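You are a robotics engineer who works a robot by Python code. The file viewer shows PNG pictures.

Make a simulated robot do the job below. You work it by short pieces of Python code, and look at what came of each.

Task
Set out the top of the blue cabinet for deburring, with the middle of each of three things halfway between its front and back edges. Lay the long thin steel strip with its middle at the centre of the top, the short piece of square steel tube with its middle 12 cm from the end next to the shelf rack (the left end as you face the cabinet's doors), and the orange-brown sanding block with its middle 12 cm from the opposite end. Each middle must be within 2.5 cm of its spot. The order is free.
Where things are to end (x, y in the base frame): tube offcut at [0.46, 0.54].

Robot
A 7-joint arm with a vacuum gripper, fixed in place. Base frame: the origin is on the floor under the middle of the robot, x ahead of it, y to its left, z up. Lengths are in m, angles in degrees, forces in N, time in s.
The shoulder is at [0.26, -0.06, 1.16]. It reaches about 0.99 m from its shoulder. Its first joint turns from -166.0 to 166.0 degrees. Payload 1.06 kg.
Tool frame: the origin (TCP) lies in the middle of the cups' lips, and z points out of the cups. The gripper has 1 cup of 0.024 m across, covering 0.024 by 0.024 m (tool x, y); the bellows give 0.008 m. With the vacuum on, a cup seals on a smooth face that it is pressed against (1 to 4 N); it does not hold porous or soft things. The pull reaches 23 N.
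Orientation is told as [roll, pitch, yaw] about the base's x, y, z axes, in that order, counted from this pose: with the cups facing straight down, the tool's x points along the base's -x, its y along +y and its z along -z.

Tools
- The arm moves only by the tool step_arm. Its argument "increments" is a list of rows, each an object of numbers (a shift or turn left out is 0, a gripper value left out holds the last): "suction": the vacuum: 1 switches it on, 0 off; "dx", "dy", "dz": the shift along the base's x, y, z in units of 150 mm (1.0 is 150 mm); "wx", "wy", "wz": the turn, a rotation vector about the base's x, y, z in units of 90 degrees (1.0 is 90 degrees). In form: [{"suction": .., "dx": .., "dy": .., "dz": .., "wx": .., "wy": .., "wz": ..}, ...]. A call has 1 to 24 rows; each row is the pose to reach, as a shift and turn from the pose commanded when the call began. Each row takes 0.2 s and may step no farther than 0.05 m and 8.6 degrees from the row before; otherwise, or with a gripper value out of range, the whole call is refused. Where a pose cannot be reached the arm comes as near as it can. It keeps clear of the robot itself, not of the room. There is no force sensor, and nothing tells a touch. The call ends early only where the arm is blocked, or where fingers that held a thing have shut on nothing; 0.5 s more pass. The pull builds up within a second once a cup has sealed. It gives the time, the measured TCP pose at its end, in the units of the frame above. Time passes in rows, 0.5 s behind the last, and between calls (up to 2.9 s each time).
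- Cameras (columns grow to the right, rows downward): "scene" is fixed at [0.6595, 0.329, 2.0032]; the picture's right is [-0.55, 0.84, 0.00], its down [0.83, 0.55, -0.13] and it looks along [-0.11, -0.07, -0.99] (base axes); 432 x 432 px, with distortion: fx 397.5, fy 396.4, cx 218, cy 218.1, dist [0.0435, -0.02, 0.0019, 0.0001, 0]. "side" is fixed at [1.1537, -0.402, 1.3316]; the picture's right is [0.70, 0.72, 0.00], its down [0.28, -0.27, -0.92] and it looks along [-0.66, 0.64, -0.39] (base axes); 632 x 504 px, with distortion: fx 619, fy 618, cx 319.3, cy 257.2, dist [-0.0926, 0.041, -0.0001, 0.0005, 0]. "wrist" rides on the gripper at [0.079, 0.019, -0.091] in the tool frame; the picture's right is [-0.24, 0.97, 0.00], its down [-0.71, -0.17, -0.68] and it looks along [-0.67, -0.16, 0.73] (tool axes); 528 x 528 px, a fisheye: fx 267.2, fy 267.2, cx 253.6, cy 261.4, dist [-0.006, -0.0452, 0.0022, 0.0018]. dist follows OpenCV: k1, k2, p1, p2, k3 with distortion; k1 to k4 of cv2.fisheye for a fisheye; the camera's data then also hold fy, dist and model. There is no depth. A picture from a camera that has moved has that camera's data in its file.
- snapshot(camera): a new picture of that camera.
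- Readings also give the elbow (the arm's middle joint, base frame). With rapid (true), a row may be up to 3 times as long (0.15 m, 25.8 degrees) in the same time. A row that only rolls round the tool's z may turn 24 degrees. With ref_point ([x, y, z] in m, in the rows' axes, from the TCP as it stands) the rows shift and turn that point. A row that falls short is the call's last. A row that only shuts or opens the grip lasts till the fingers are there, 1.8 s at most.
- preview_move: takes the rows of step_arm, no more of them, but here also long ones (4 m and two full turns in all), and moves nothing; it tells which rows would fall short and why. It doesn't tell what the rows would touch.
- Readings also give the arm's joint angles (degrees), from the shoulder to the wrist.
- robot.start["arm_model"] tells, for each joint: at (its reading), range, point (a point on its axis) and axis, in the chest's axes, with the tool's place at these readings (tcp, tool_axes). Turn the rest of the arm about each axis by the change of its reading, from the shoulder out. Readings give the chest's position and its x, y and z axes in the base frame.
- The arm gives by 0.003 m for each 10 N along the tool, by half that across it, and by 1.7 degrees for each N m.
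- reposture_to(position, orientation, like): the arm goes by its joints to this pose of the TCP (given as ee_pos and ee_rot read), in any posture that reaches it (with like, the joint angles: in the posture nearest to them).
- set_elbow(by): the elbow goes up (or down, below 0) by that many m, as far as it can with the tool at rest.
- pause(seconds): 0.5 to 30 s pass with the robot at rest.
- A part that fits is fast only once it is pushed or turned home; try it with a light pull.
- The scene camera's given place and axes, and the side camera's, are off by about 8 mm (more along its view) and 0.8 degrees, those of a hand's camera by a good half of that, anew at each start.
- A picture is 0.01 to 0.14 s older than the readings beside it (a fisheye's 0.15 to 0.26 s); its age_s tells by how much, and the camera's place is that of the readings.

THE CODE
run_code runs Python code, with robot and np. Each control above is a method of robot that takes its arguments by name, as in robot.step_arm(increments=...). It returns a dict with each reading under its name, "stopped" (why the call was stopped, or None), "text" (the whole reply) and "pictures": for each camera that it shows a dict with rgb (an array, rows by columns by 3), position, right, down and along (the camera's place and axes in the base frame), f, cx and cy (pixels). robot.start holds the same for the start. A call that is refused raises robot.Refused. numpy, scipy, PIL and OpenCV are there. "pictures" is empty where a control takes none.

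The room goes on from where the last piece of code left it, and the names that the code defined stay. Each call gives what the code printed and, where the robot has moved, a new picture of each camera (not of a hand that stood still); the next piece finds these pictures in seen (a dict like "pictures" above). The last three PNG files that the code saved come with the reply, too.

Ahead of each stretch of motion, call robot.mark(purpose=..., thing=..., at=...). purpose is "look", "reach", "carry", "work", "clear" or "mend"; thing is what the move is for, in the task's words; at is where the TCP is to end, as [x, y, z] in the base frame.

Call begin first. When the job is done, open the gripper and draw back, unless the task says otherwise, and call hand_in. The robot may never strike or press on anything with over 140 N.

Request:
begin()

```text
The code runs in /workdir/runs/start0.
time_s: 0.0
ee_pos: [0.2793, 0.3041, 1.1985]
ee_rot: [0.0, 0.1, 0.1]
joint angles: [-97.6, -0.7, 0.4, 125.4, 0.0, 55.4, 97.9]
elbow: [0.2554, -0.0228, 1.5778]
chest position: [0.2606, 0.0005, 1.1591]
chest axes: [[1.0, 0.0002, -0.0007], [-0.0002, 1.0, -0.0002], [0.0007, 0.0002, 1.0]]
at 0 s; pictures: scene, wrist, side
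```

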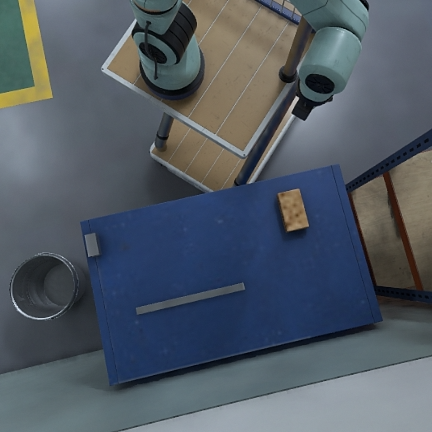

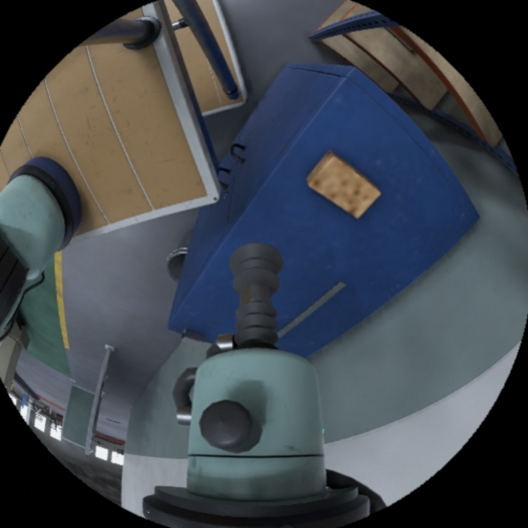

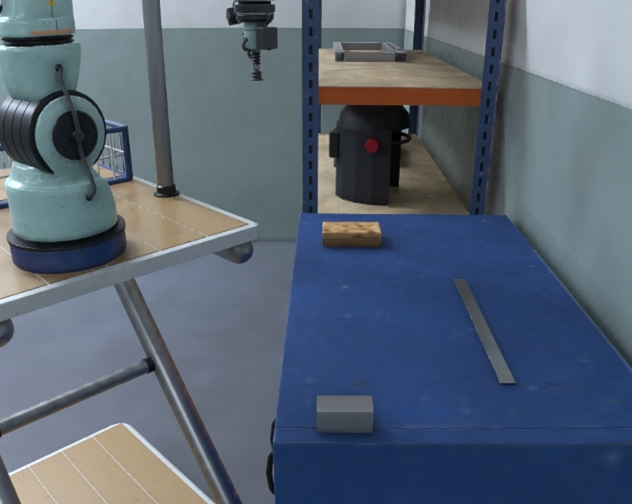

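```python
import cv2, json
from PIL import Image
S=robot.start
print({k:v for k,v in S.items() if k not in('pictures',)})
for c,p in S['pictures'].items():
    print(c,{k:v for k,v in p.items() if k!='rgb'})
    Image.fromarray(p['rgb']).resize((p['rgb'].shape[1]*3,p['rgb'].shape[0]*3),Image.BICUBIC).save(c+'0.png')
```

```text
{'stopped': None, 'text': 'time_s: 0.0\nee_pos: [0.2793, 0.3041, 1.1985]\nee_rot: [0.0, 0.1, 0.1]\njoint angles: [-97.6, -0.7, 0.4, 125.4, 0.0, 55.4, 97.9]\nelbow: [0.2554, -0.0228, 1.5778]\nchest position: [0.2606, 0.0005, 1.1591]\nchest axes: [[1.0, 0.0002, -0.0007], [-0.0002, 1.0, -0.0002], [0.0007, 0.0002, 1.0]]', 'time_s': 0.0, 'ee_pos': [0.2793, 0.3041, 1.1985], 'ee_rot': [0.0, 0.1, 0.1], 'joint angles': [-97.6, -0.7, 0.4, 125.4, 0.0, 55.4, 97.9], 'elbow': [0.2554, -0.0228, 1.5778], 'chest position': [0.2606, 0.0005, 1.1591], 'chest axes': [[1.0, 0.0002, -0.0007], [-0.0002, 1.0, -0.0002], [0.0007, 0.0002, 1.0]], 'arm_model': {'at': [-97.6, -0.71, 0.35, 125.36, 0.0, 55.36, 97.9], 'range': [[-164.0, 164.0], [-84.0, 118.0], [-147.0, 147.0], [2.0, 147.0], [-164.0, 164.0], [-115.0, 115.0], [-172.0, 172.0]], 'point': [[-0.0007, -0.0602, -0.1495], [-0.0008, -0.0603, 0.0005], [-0.0007, -0.0618, 0.1245], [-0.0059, -0.0263, 0.4144], [-0.0224, 0.0916, 0.3802], [0.0168, 0.3041, 0.2386], [0.0169, 0.3042, 0.1686]], 'axis': [[0.0007, 0.0002, -1.0], [-0.9912, -0.1323, -0.0007], [0.0009, -0.0125, 0.9999], [-0.9904, -0.1384, -0.0008], [-0.1134, 0.8149, -0.5684], [-0.9904, -0.1384, -0.0008], [0.0008, 0.0001, -1.0]], 'slides': [False, False, False, False, False, False, False], 'tcp': [0.017, 0.3042, 0.0406], 'tool_axes': [[-1.0, -0.0009, -0.0008], [-0.0009, 1.0, 0.0001], [0.0008, 0.0001, -1.0]]}}
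scene {'position': array([0.6595, 0.329 , 2.0032]), 'right': array([-0.5496,  0.8354,  0.    ]), 'down': array([ 0.8286,  0.5451, -0.1277]), 'along': array([-0.1067, -0.0702, -0.9918]), 'f': 397.5, 'cx': 218.0, 'cy': 218.1, 'fy': 396.4, 'dist': array([ 0.0435, -0.02  ,  0.0019,  0.0001,  0.    ]), 'model': 'radial', 'age_s': 0.045}
wrist {'position': array([0.1993, 0.3244, 1.291 ]), 'right': array([2.343e-01, 9.722e-01, 5.000e-04]), 'down': array([ 0.7088, -0.1712,  0.6843]), 'along': array([ 0.6653, -0.16  , -0.7292]), 'f': 267.2, 'cx': 253.6, 'cy': 261.4, 'fy': 267.2, 'dist': array([-0.006 , -0.0452,  0.0022,  0.0018]), 'model': 'fisheye', 'age_s': 0.169}
side {'position': array([ 1.1537, -0.402 ,  1.3316]), 'right': array([0.6989, 0.7152, 0.    ]), 'down': array([ 0.2766, -0.2703, -0.9222]), 'along': array([-0.6595,  0.6445, -0.3868]), 'f': 619.0, 'cx': 319.3, 'cy': 257.2, 'fy': 618.0, 'dist': array([-0.0926,  0.041 , -0.0001,  0.0005,  0.    ]), 'model': 'radial', 'age_s': 0.022}
at 0 s; pictures: scene0.png, wrist0.png, side0.png
```

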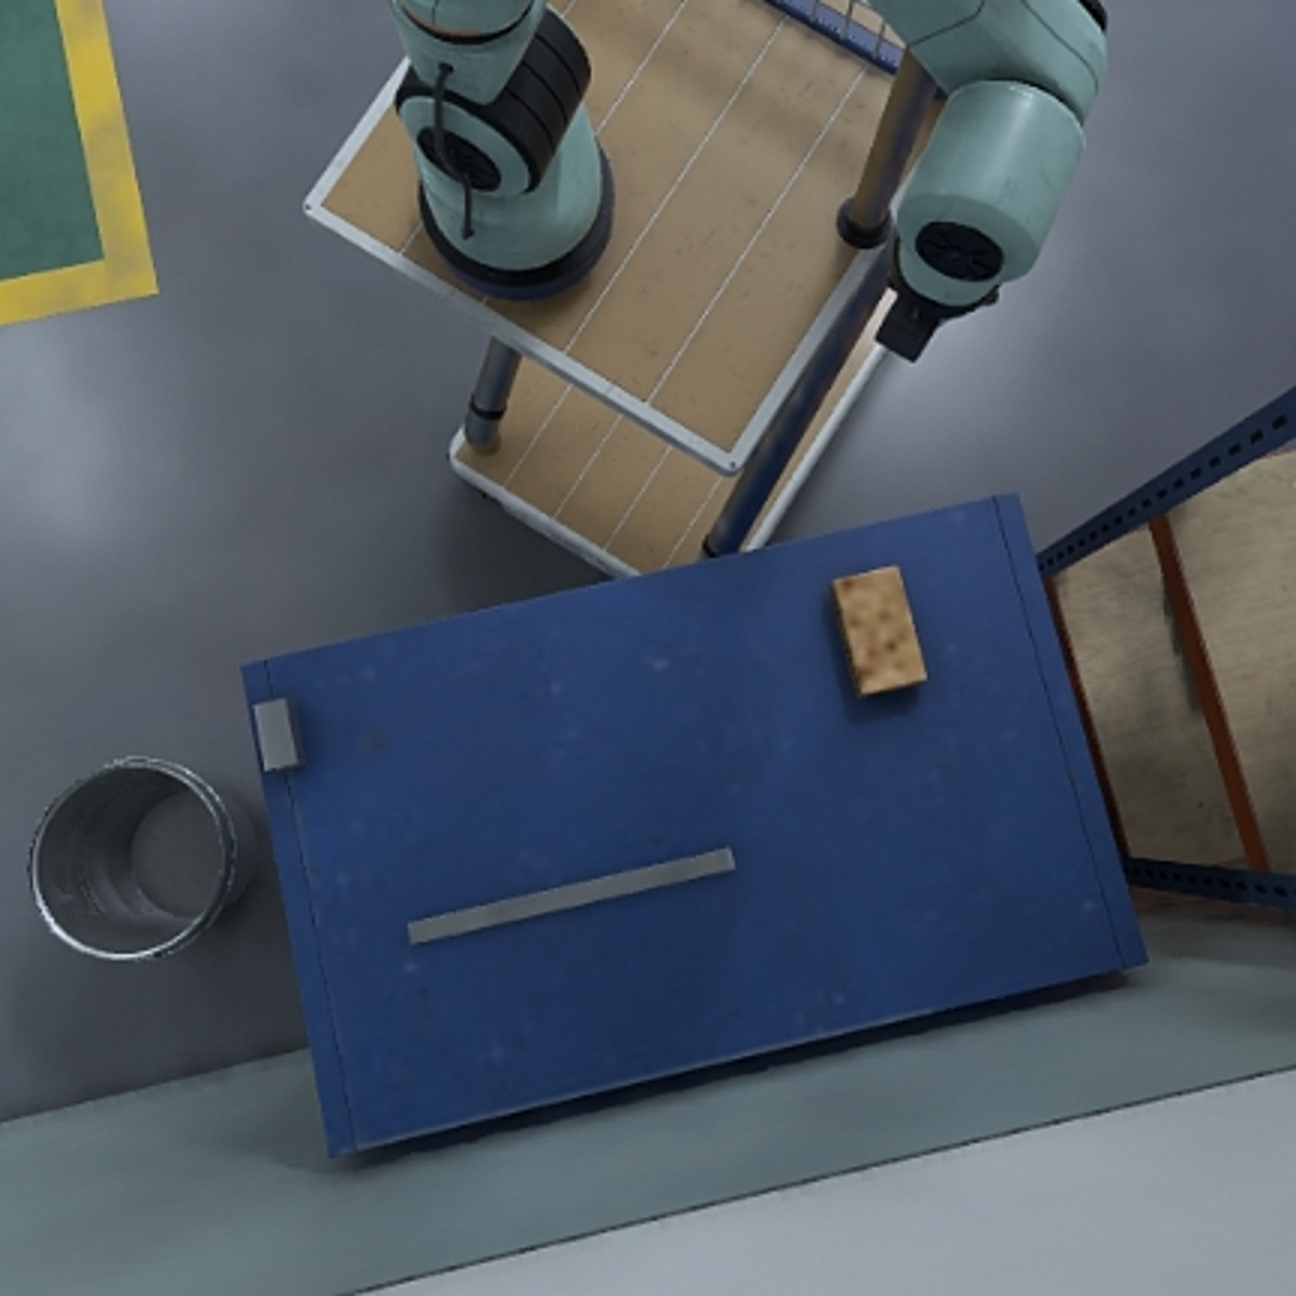

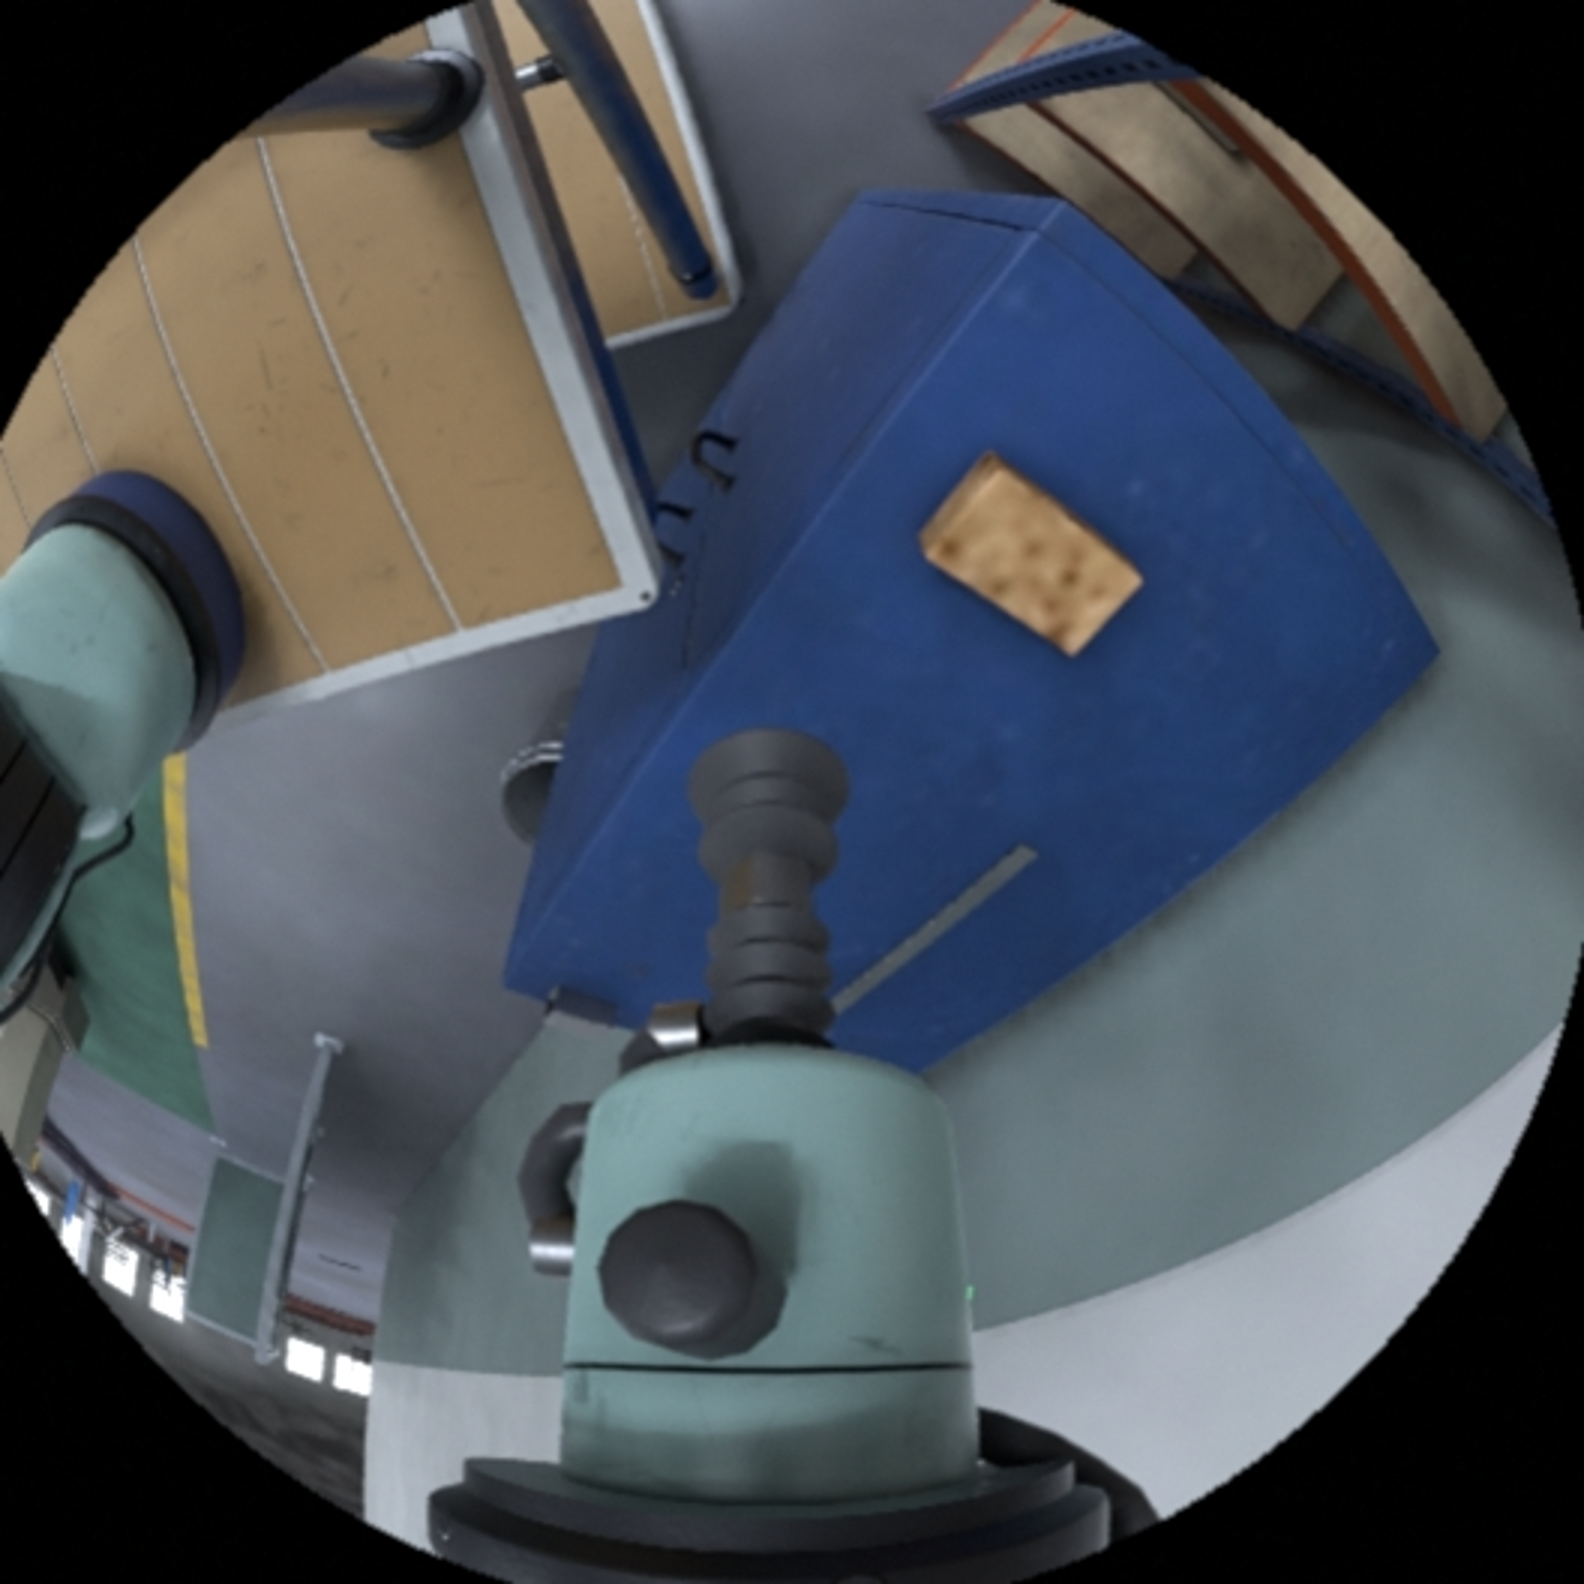

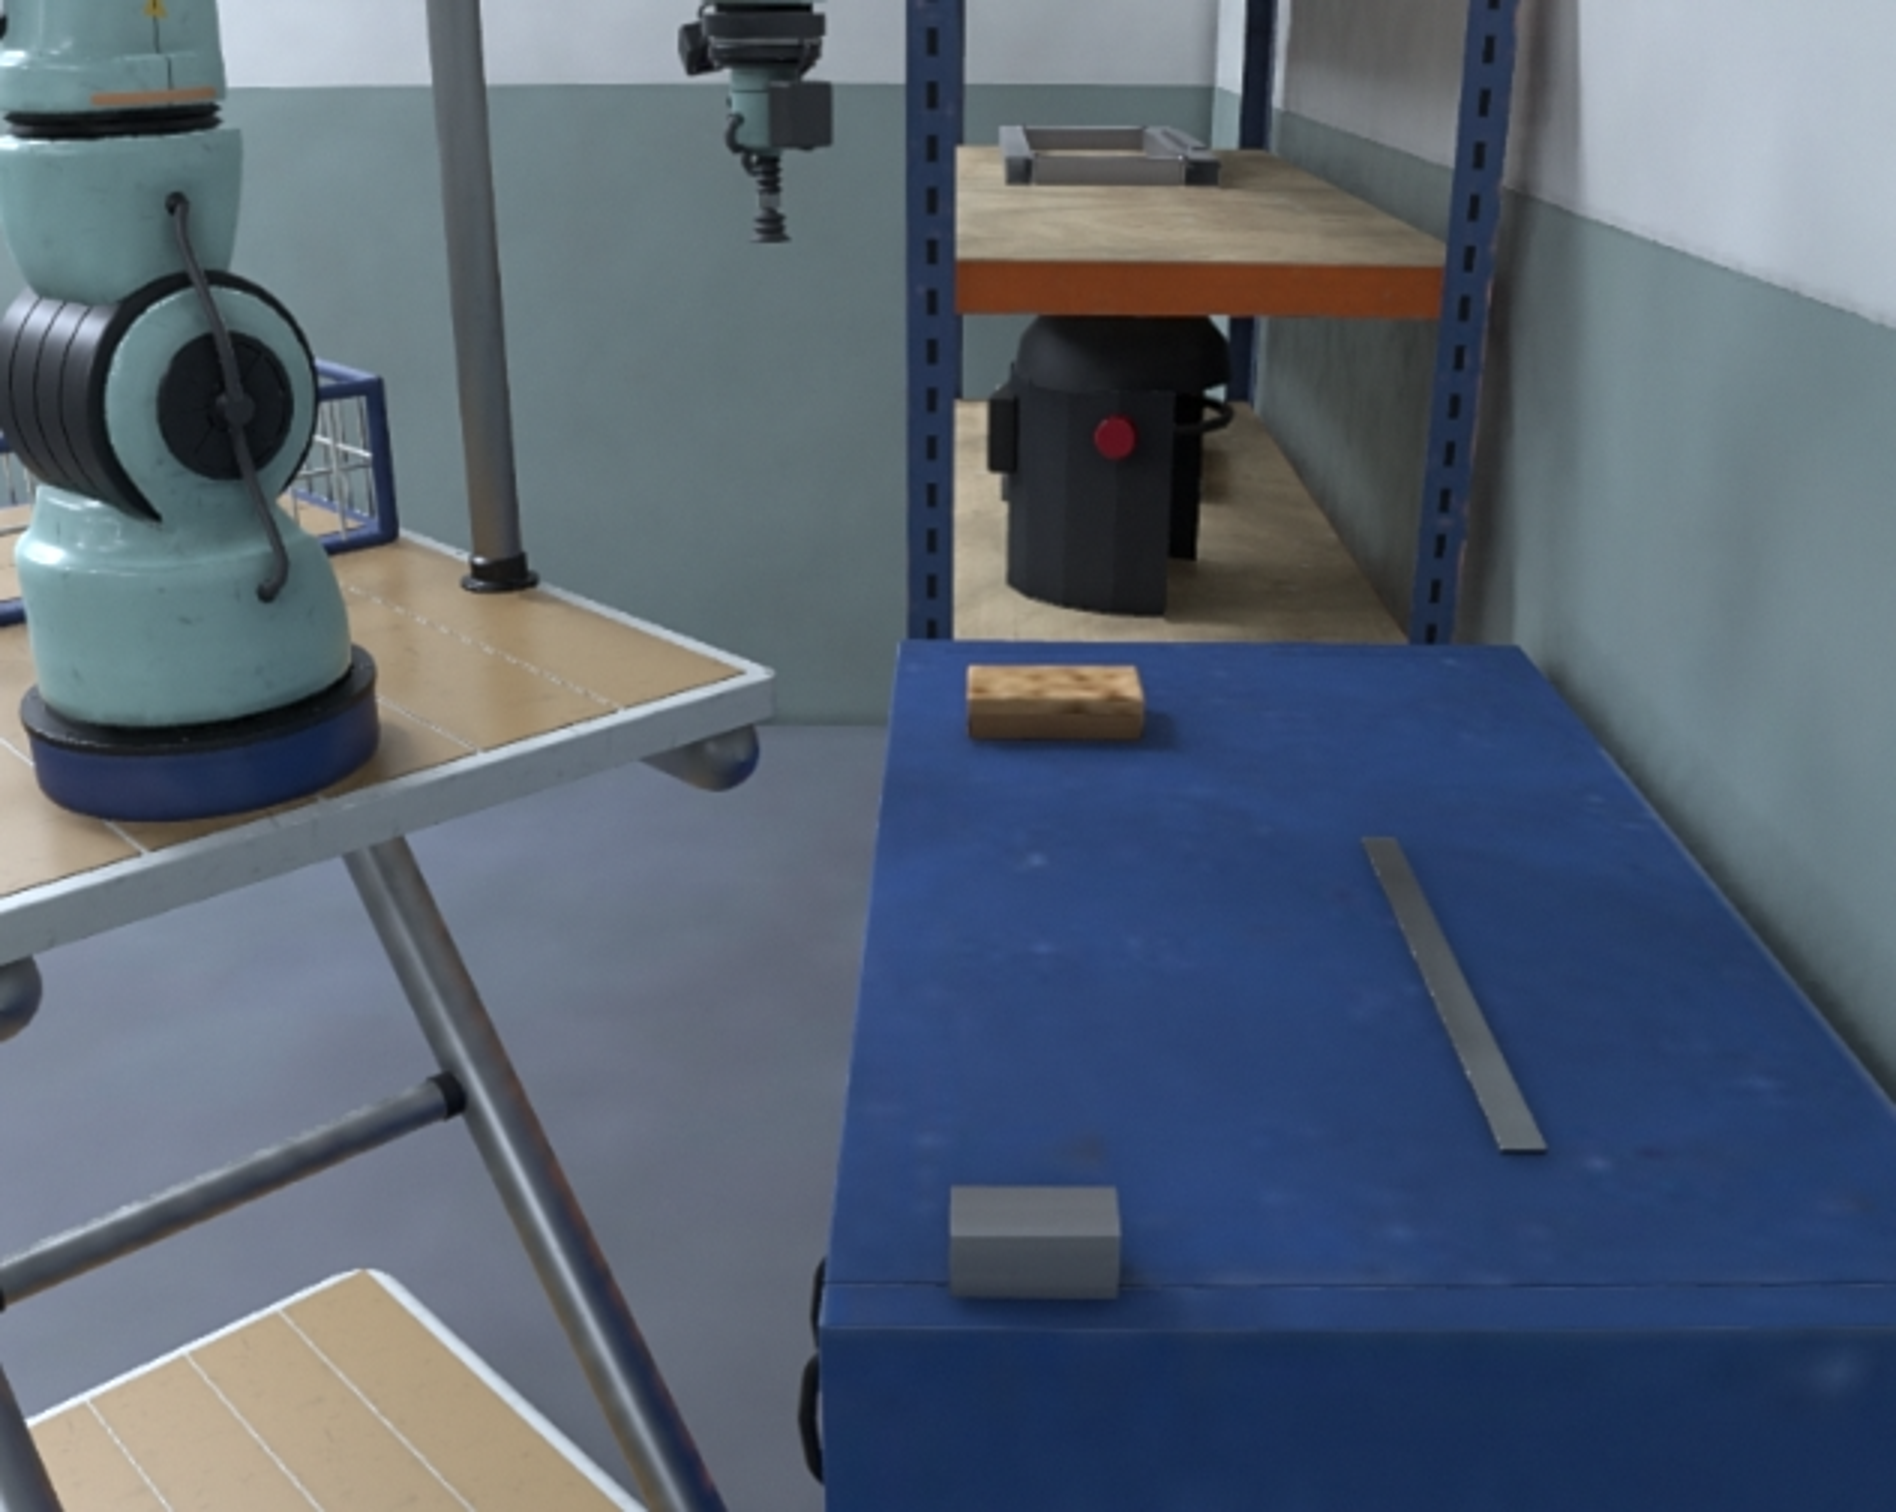

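```python
def avg(cam,n=6):
    ps=[robot.snapshot(camera=cam)['pictures'][cam] for _ in range(n)]
    p=dict(ps[-1]); p['rgb']=np.mean([q['rgb'].astype(float) for q in ps],0)
    return p
P0={c:avg(c) for c in('scene','side','wrist')}
def crop(p,x0,y0,x1,y1,s=10,gain=1.0,marks=(),step=10):
    im=np.clip(p['rgb'][y0:y1,x0:x1].astype(float)*gain,0,255).astype(np.uint8)
    im=cv2.resize(im,None,fx=s,fy=s,interpolation=cv2.INTER_CUBIC)
    for x in range((x0//step+1)*step,x1,step):
        X=int((x-x0+.5)*s); cv2.line(im,(X,0),(X,8),(255,255,0),1); cv2.putText(im,str(x),(X-12,20),0,.38,(255,255,0),1)
    for y in range((y0//step+1)*step,y1,step):
        Y=int((y-y0+.5)*s); cv2.line(im,(0,Y),(8,Y),(255,255,0),1); cv2.putText(im,str(y),(10,Y+4),0,.38,(255,255,0),1)
    for m in marks:
        cv2.drawMarker(im,(int(round((m[0]-x0+.5)*s)),int(round((m[1]-y0+.5)*s))),(255,0,0),cv2.MARKER_CROSS,9,1)
    return im
def save(n,im): Image.fromarray(im).save(n)
def Kof(p): return np.array([[p['f'],0,p['cx']],[0,p['fy'],p['cy']],[0,0,1.]])
def Rof(p): return np.array([p['right'],p['down'],p['along']])
def ray(p,uv):
    a=np.array(uv,float).reshape(1,1,2)
    if p['model']=='fisheye':
        m=np.array([(uv[0]-p['cx'])/p['f'],(uv[1]-p['cy'])/p['fy']]); td=np.linalg.norm(m); k=p['dist']; t=td
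        for _ in range(30):
            f=t*(1+k[0]*t**2+k[1]*t**4+k[2]*t**6+k[3]*t**8)-td
            t-=f/(1+3*k[0]*t**2+5*k[1]*t**4+7*k[2]*t**6+9*k[3]*t**8)
        d=np.r_[m/max(td,1e-9)*np.sin(t),np.cos(t)]
    else:
        d=np.r_[cv2.undistortPoints(a,Kof(p),np.array(p['dist']))[0,0],1]
    d=Rof(p).T@d
    return np.array(p['position']),d/np.linalg.norm(d)
def proj(p,X):
    X=np.atleast_2d(X); c=(X-np.array(p['position']))@Rof(p).T
    if p['model']=='fisheye':
        r=np.hypot(c[:,0],c[:,1]); t=np.arctan2(r,c[:,2]); k=p['dist']
        td=t*(1+k[0]*t**2+k[1]*t**4+k[2]*t**6+k[3]*t**8)
        return np.c_[p['f']*td*c[:,0]/r+p['cx'],p['fy']*td*c[:,1]/r+p['cy']]
    return cv2.projectPoints(c,np.zeros(3),np.zeros(3),Kof(p),np.array(p['dist']))[0][:,0]
def onz(p,uv,z):
    o,d=ray(p,uv); return o+d*(z-o[2])/d[2]
def tri(obs):
    A=np.zeros((3,3));b=np.zeros(3)
    for p,uv in obs:
        o,d=ray(p,uv); M=np.eye(3)-np.outer(d,d); A+=M;b+=M@o
    X=np.linalg.solve(A,b)
    return X,[np.round(proj(p,X)[0]-uv,1) for p,uv in obs]
save('a.png',crop(P0['scene'],70,205,260,395,7,1.5))
save('b.png',crop(P0['scene'],230,150,400,340,7,1.5))
save('c.png',crop(P0['side'],260,200,540,460,6,1.4))
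print(robot.snapshot(camera='side')['time_s'] if 'time_s' in robot.snapshot(camera='side') else '')
```

```text
at 0 s; pictures: a.png, b.png, c.png
```

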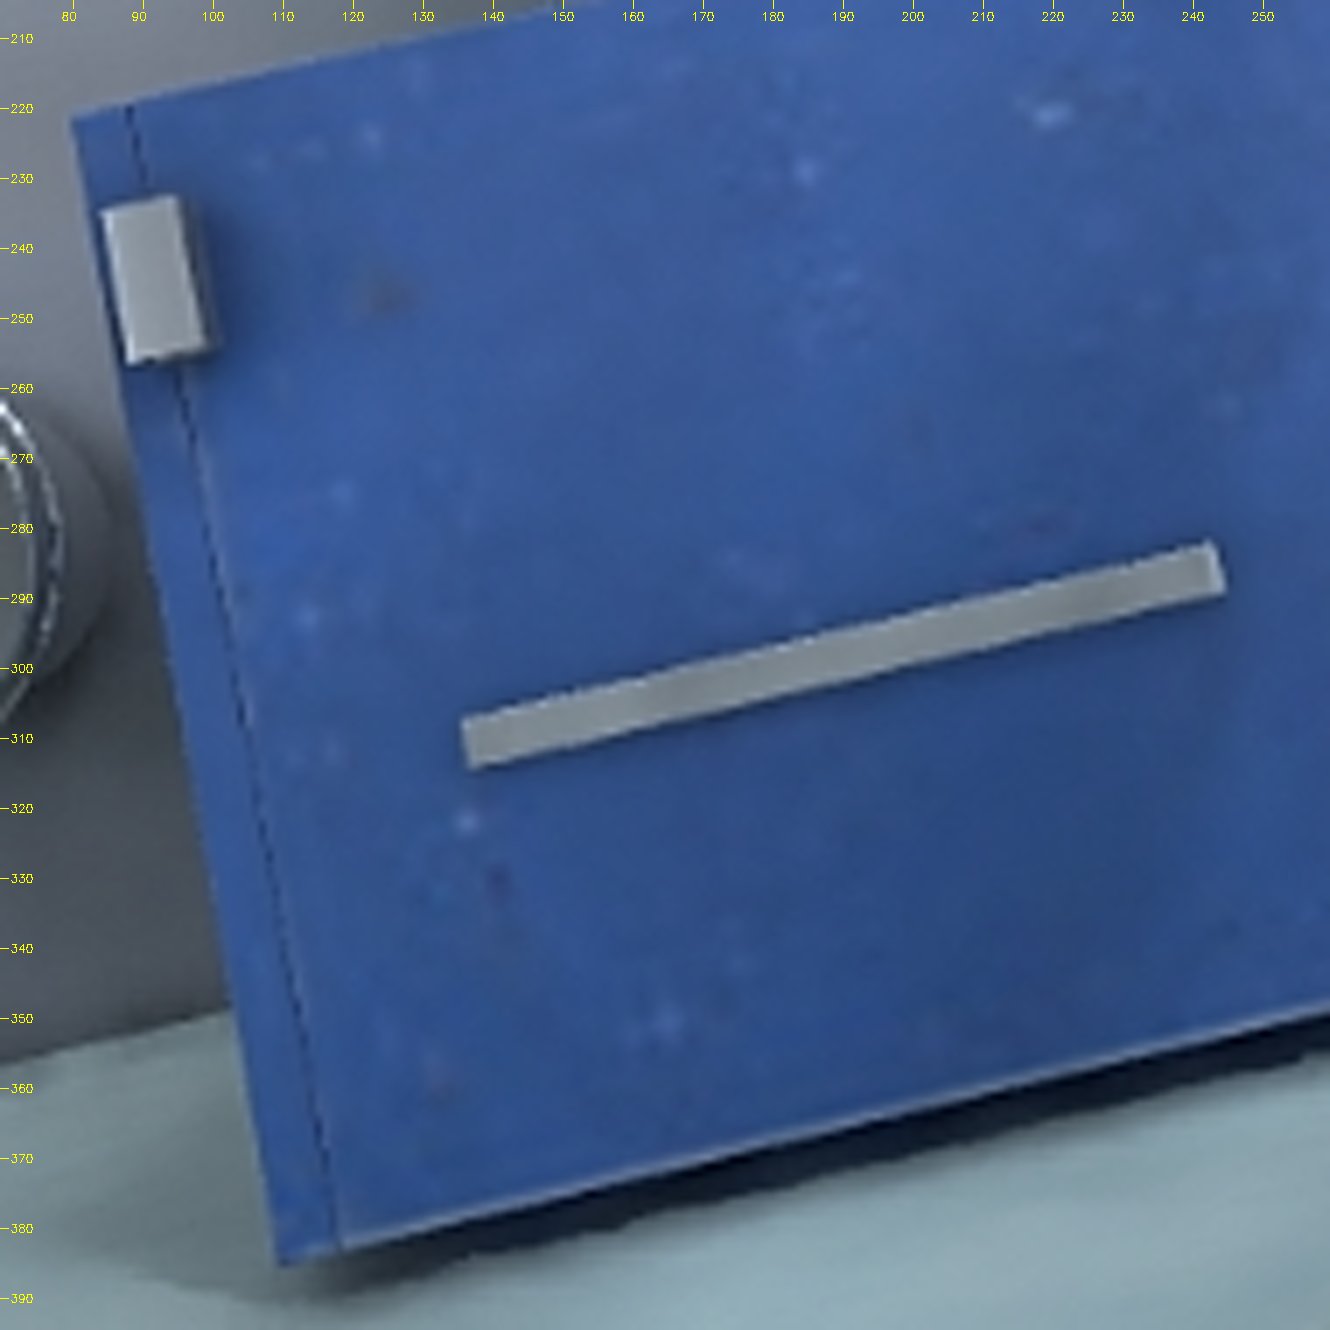

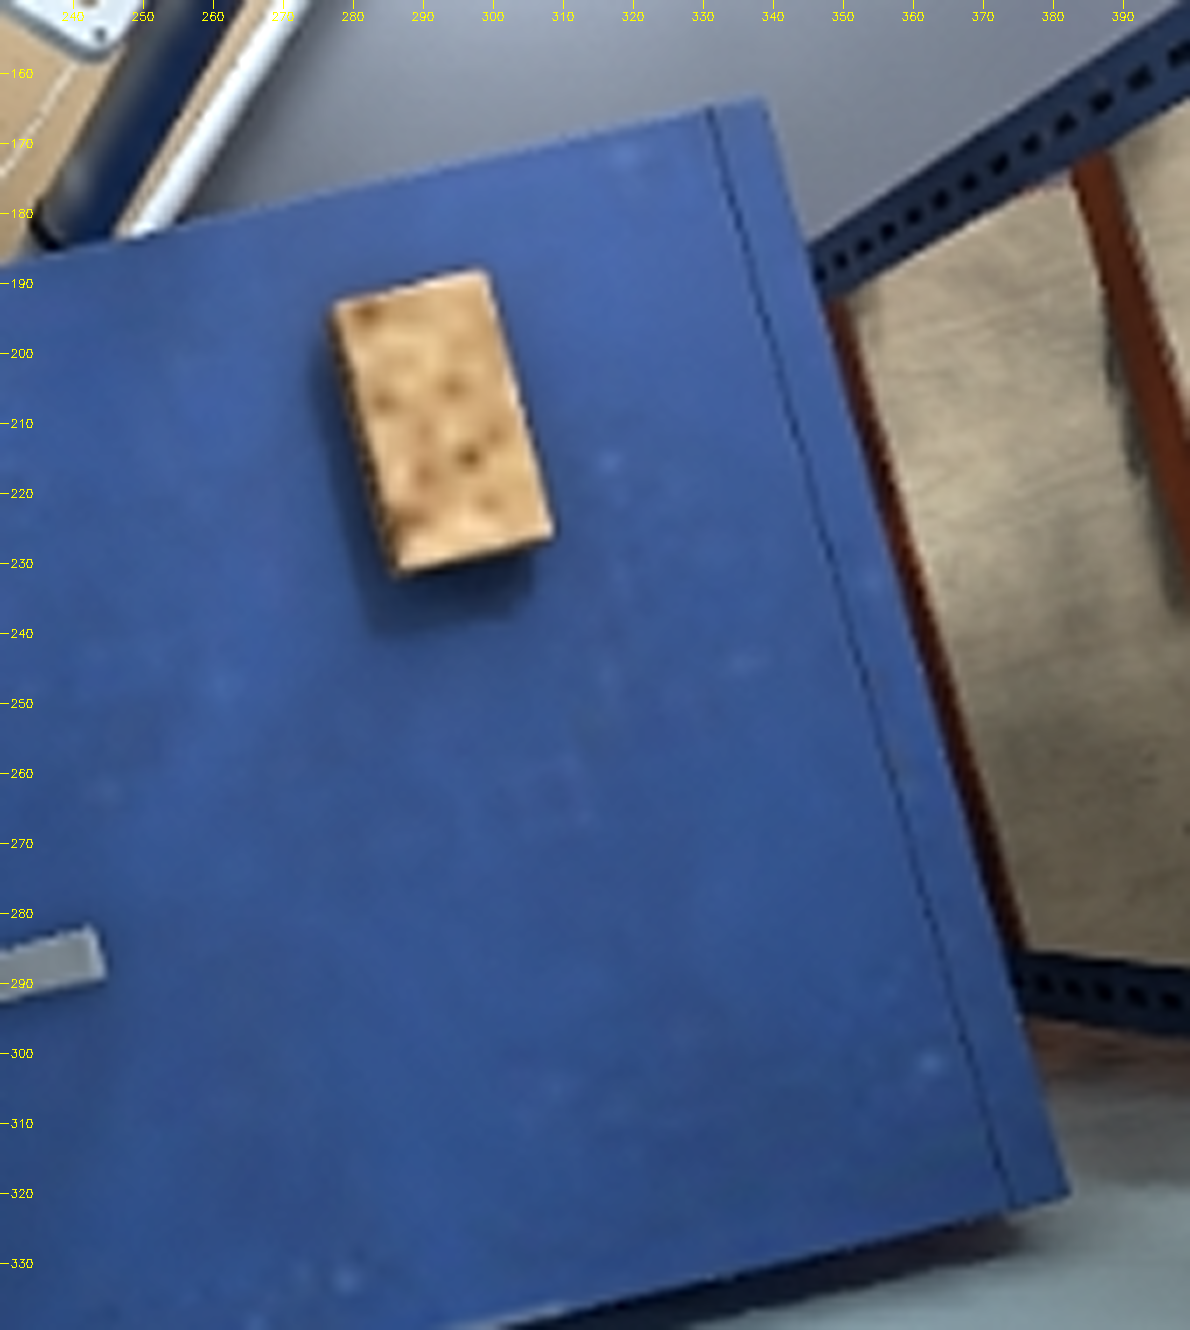

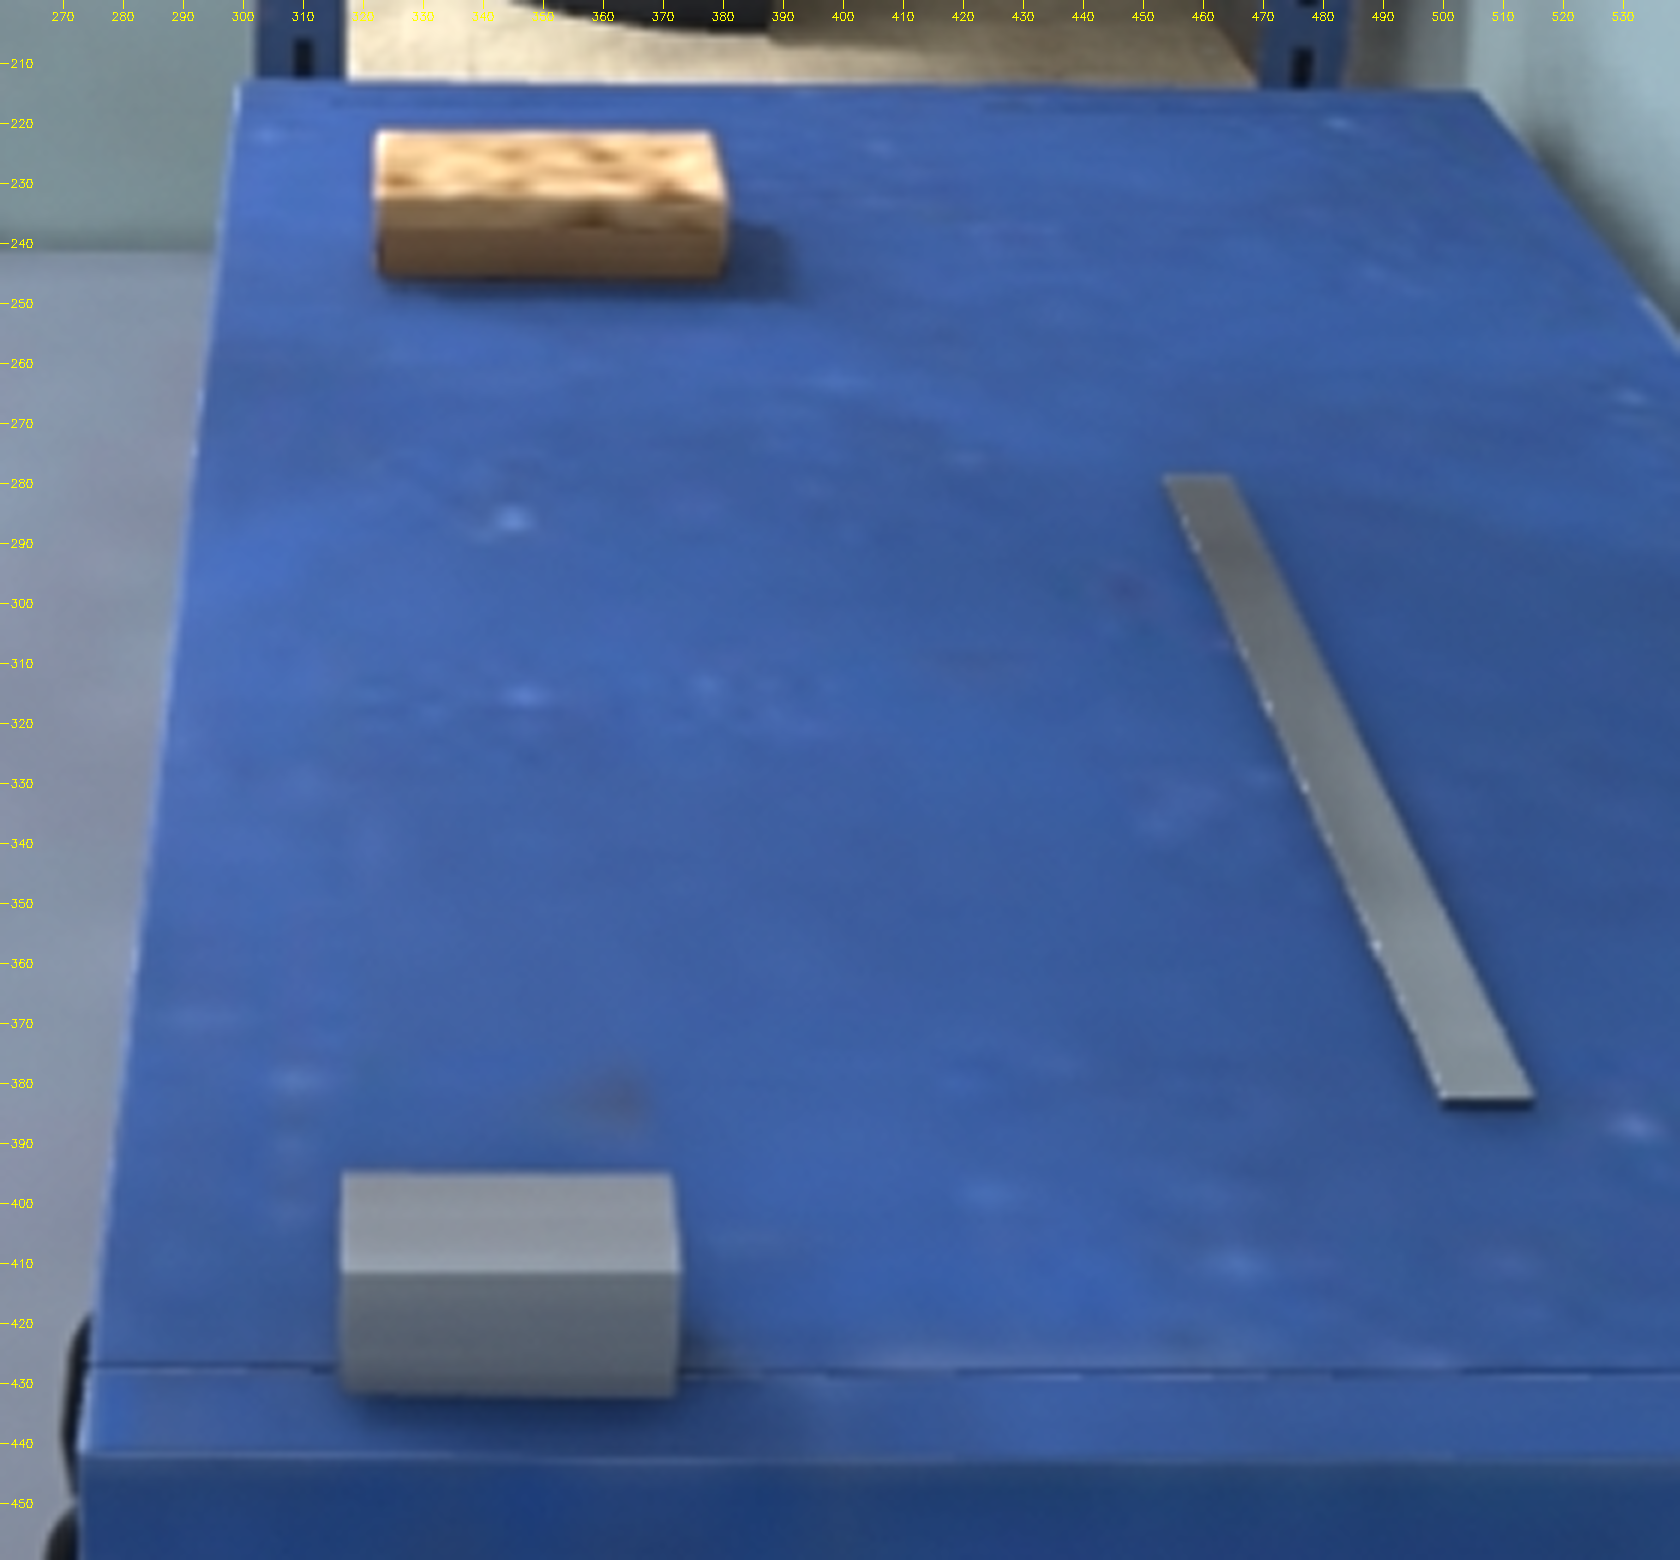

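```python
def A(x,y): return (70+x/7-.5,205+y/7-.5)
def B(x,y): return (230+x/7-.5,150+y/7-.5)
def C(x,y): return (260+x/6-.5,200+y/6-.5)
obs={ # F front, K back, L rack end, R bucket end
'cFR':{'scene':A(71,118),'side':C(79,1452)},
'cFL':{'scene':B(765,98),'side':C(237,85)},
'cKL':{'scene':B(1071,1195),'side':C(1478,92)},
'cKR':{'scene':A(278,1267)},
'sFR':{'scene':A(460,718),'side':C(1439,1098)},
'sKR':{'scene':A(470,771),'side':C(1536,1098)},
'sFL':{'scene':A(1214,540),'side':C(1162,474)},
'sKL':{'scene':A(1227,592),'side':C(1231,474)},
'tFR':{'scene':A(102,209),'side':C(341,1272)},
'tFL':{'scene':A(178,193),'side':C(342,1172)},
'tKR':{'scene':A(129,365),'side':C(681,1272)},
'tKL':{'scene':A(206,348),'side':C(671,1173)},
'bFR':{'scene':B(333,303),'side':C(374,198)},
'bFL':{'scene':B(485,269),'side':C(376,130)},
'bKR':{'scene':B(398,574),'side':C(728,198)},
'bKL':{'scene':B(555,537),'side':C(710,131)},
'p1':{'scene':A(1050,115),'side':C(513,519)},
'p2':{'scene':A(806,172),'side':C(525,696)},
'p3':{'scene':A(467,821),'side':C(1634,1127)},
'p4':{'scene':B(930,1063),'side':C(1338,123)},
'p5':{'scene':A(372,136),'side':C(297,1080)},
'p6':{'scene':B(346,1279),'side':C(1630,397)},
'p7':{'scene':B(625,154),'side':C(266,134)},
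'p8':{'scene':A(309,617),'side':C(1238,1265)},
}
for k,o in obs.items():
    if len(o)>1:
        X,r=tri([(P0[c],uv) for c,uv in o.items()]); print(k,X.round(4),r)
print(proj(P0['side'],S['ee_pos']),proj(P0['wrist'],S['ee_pos']))
save('a.png',crop(P0['wrist'],270,50,500,300,6,1.5))
save('b.png',crop(P0['wrist'],150,180,360,370,7,1.5,marks=proj(P0['wrist'],S['ee_pos'])))
save('c.png',crop(P0['side'],215,0,295,100,10,1.4,marks=proj(P0['side'],S['ee_pos'])))
```

```text
cFR [ 0.7543 -0.0699  0.9032] [array([-0.5, -2.6]), array([6.9, 1.3])]
cFL [0.2218 0.4497 0.9036] [array([-0.1, -0.5]), array([0.7, 0.2])]
cKL [0.5305 0.772  0.9005] [array([0. , 0.5]), array([-0.6,  0. ])]
sFR [0.8623 0.1954 0.9035] [array([ 0.2, -1.9]), array([4.2, 0.3])]
sKR [0.8763 0.21   0.9032] [array([ 0.2, -2. ]), array([4.4, 0.3])]
sFL [0.6486 0.4031 0.9057] [array([-0. , -0.7]), array([1.2, 0.1])]
sKL [0.662  0.4178 0.9054] [array([ 0. , -0.9]), array([1.6, 0.1])]
tFR [ 0.7747 -0.0279  0.9313] [array([-0.3, -2.2]), array([5.6, 1. ])]
tFL [ 0.7537 -0.0072  0.9316] [array([-0.3, -2.2]), array([5.4, 0.9])]
tKR [0.8167 0.0156 0.931 ] [array([-0.1, -2.5]), array([6.4, 0.9])]
tKL [0.7957 0.0364 0.931 ] [array([-0.1, -2.4]), array([5.9, 0.8])]
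bFR [0.3955 0.3483 0.9331] [array([-0.1, -0.8]), array([1.1, 0.3])]
bFL [0.3522 0.391  0.9339] [array([-0.1, -0.5]), array([0.7, 0.2])]
bKR [0.4717 0.426  0.9333] [array([-0.1, -0.9]), array([1.3, 0.2])]
bKL [0.4266 0.4691 0.9331] [array([-0.1, -0.7]), array([0.9, 0.2])]
p1 [0.5431 0.257  0.9045] [array([-0.1, -1.2]), array([2.1, 0.4])]
p2 [0.6144 0.1878 0.9039] [array([-0.2, -1.6]), array([3.1, 0.5])]
p3 [0.8932 0.2197 0.8996] [array([ 0.3, -1.9]), array([4.2, 0.2])]
p4 [0.5167 0.7013 0.9023] [array([-0. ,  0.1]), array([-0.1,  0. ])]
p5 [0.6962 0.0351 0.9039] [array([-0.3, -2. ]), array([4.5, 0.8])]
p6 [0.7082 0.5568 0.9007] [array([ 0. , -0.6]), array([0.9, 0. ])]
p7 [0.2739 0.4148 0.9069] [array([-0.1, -0.4]), array([0.5, 0.1])]
p8 [0.8629 0.1235 0.9004] [array([ 0.2, -2.1]), array([5.1, 0.5])]
[[259.18521841  81.79460118]] [[251.36261564 254.67780154]]
at 0 s; pictures: a.png, b.png, c.png
```

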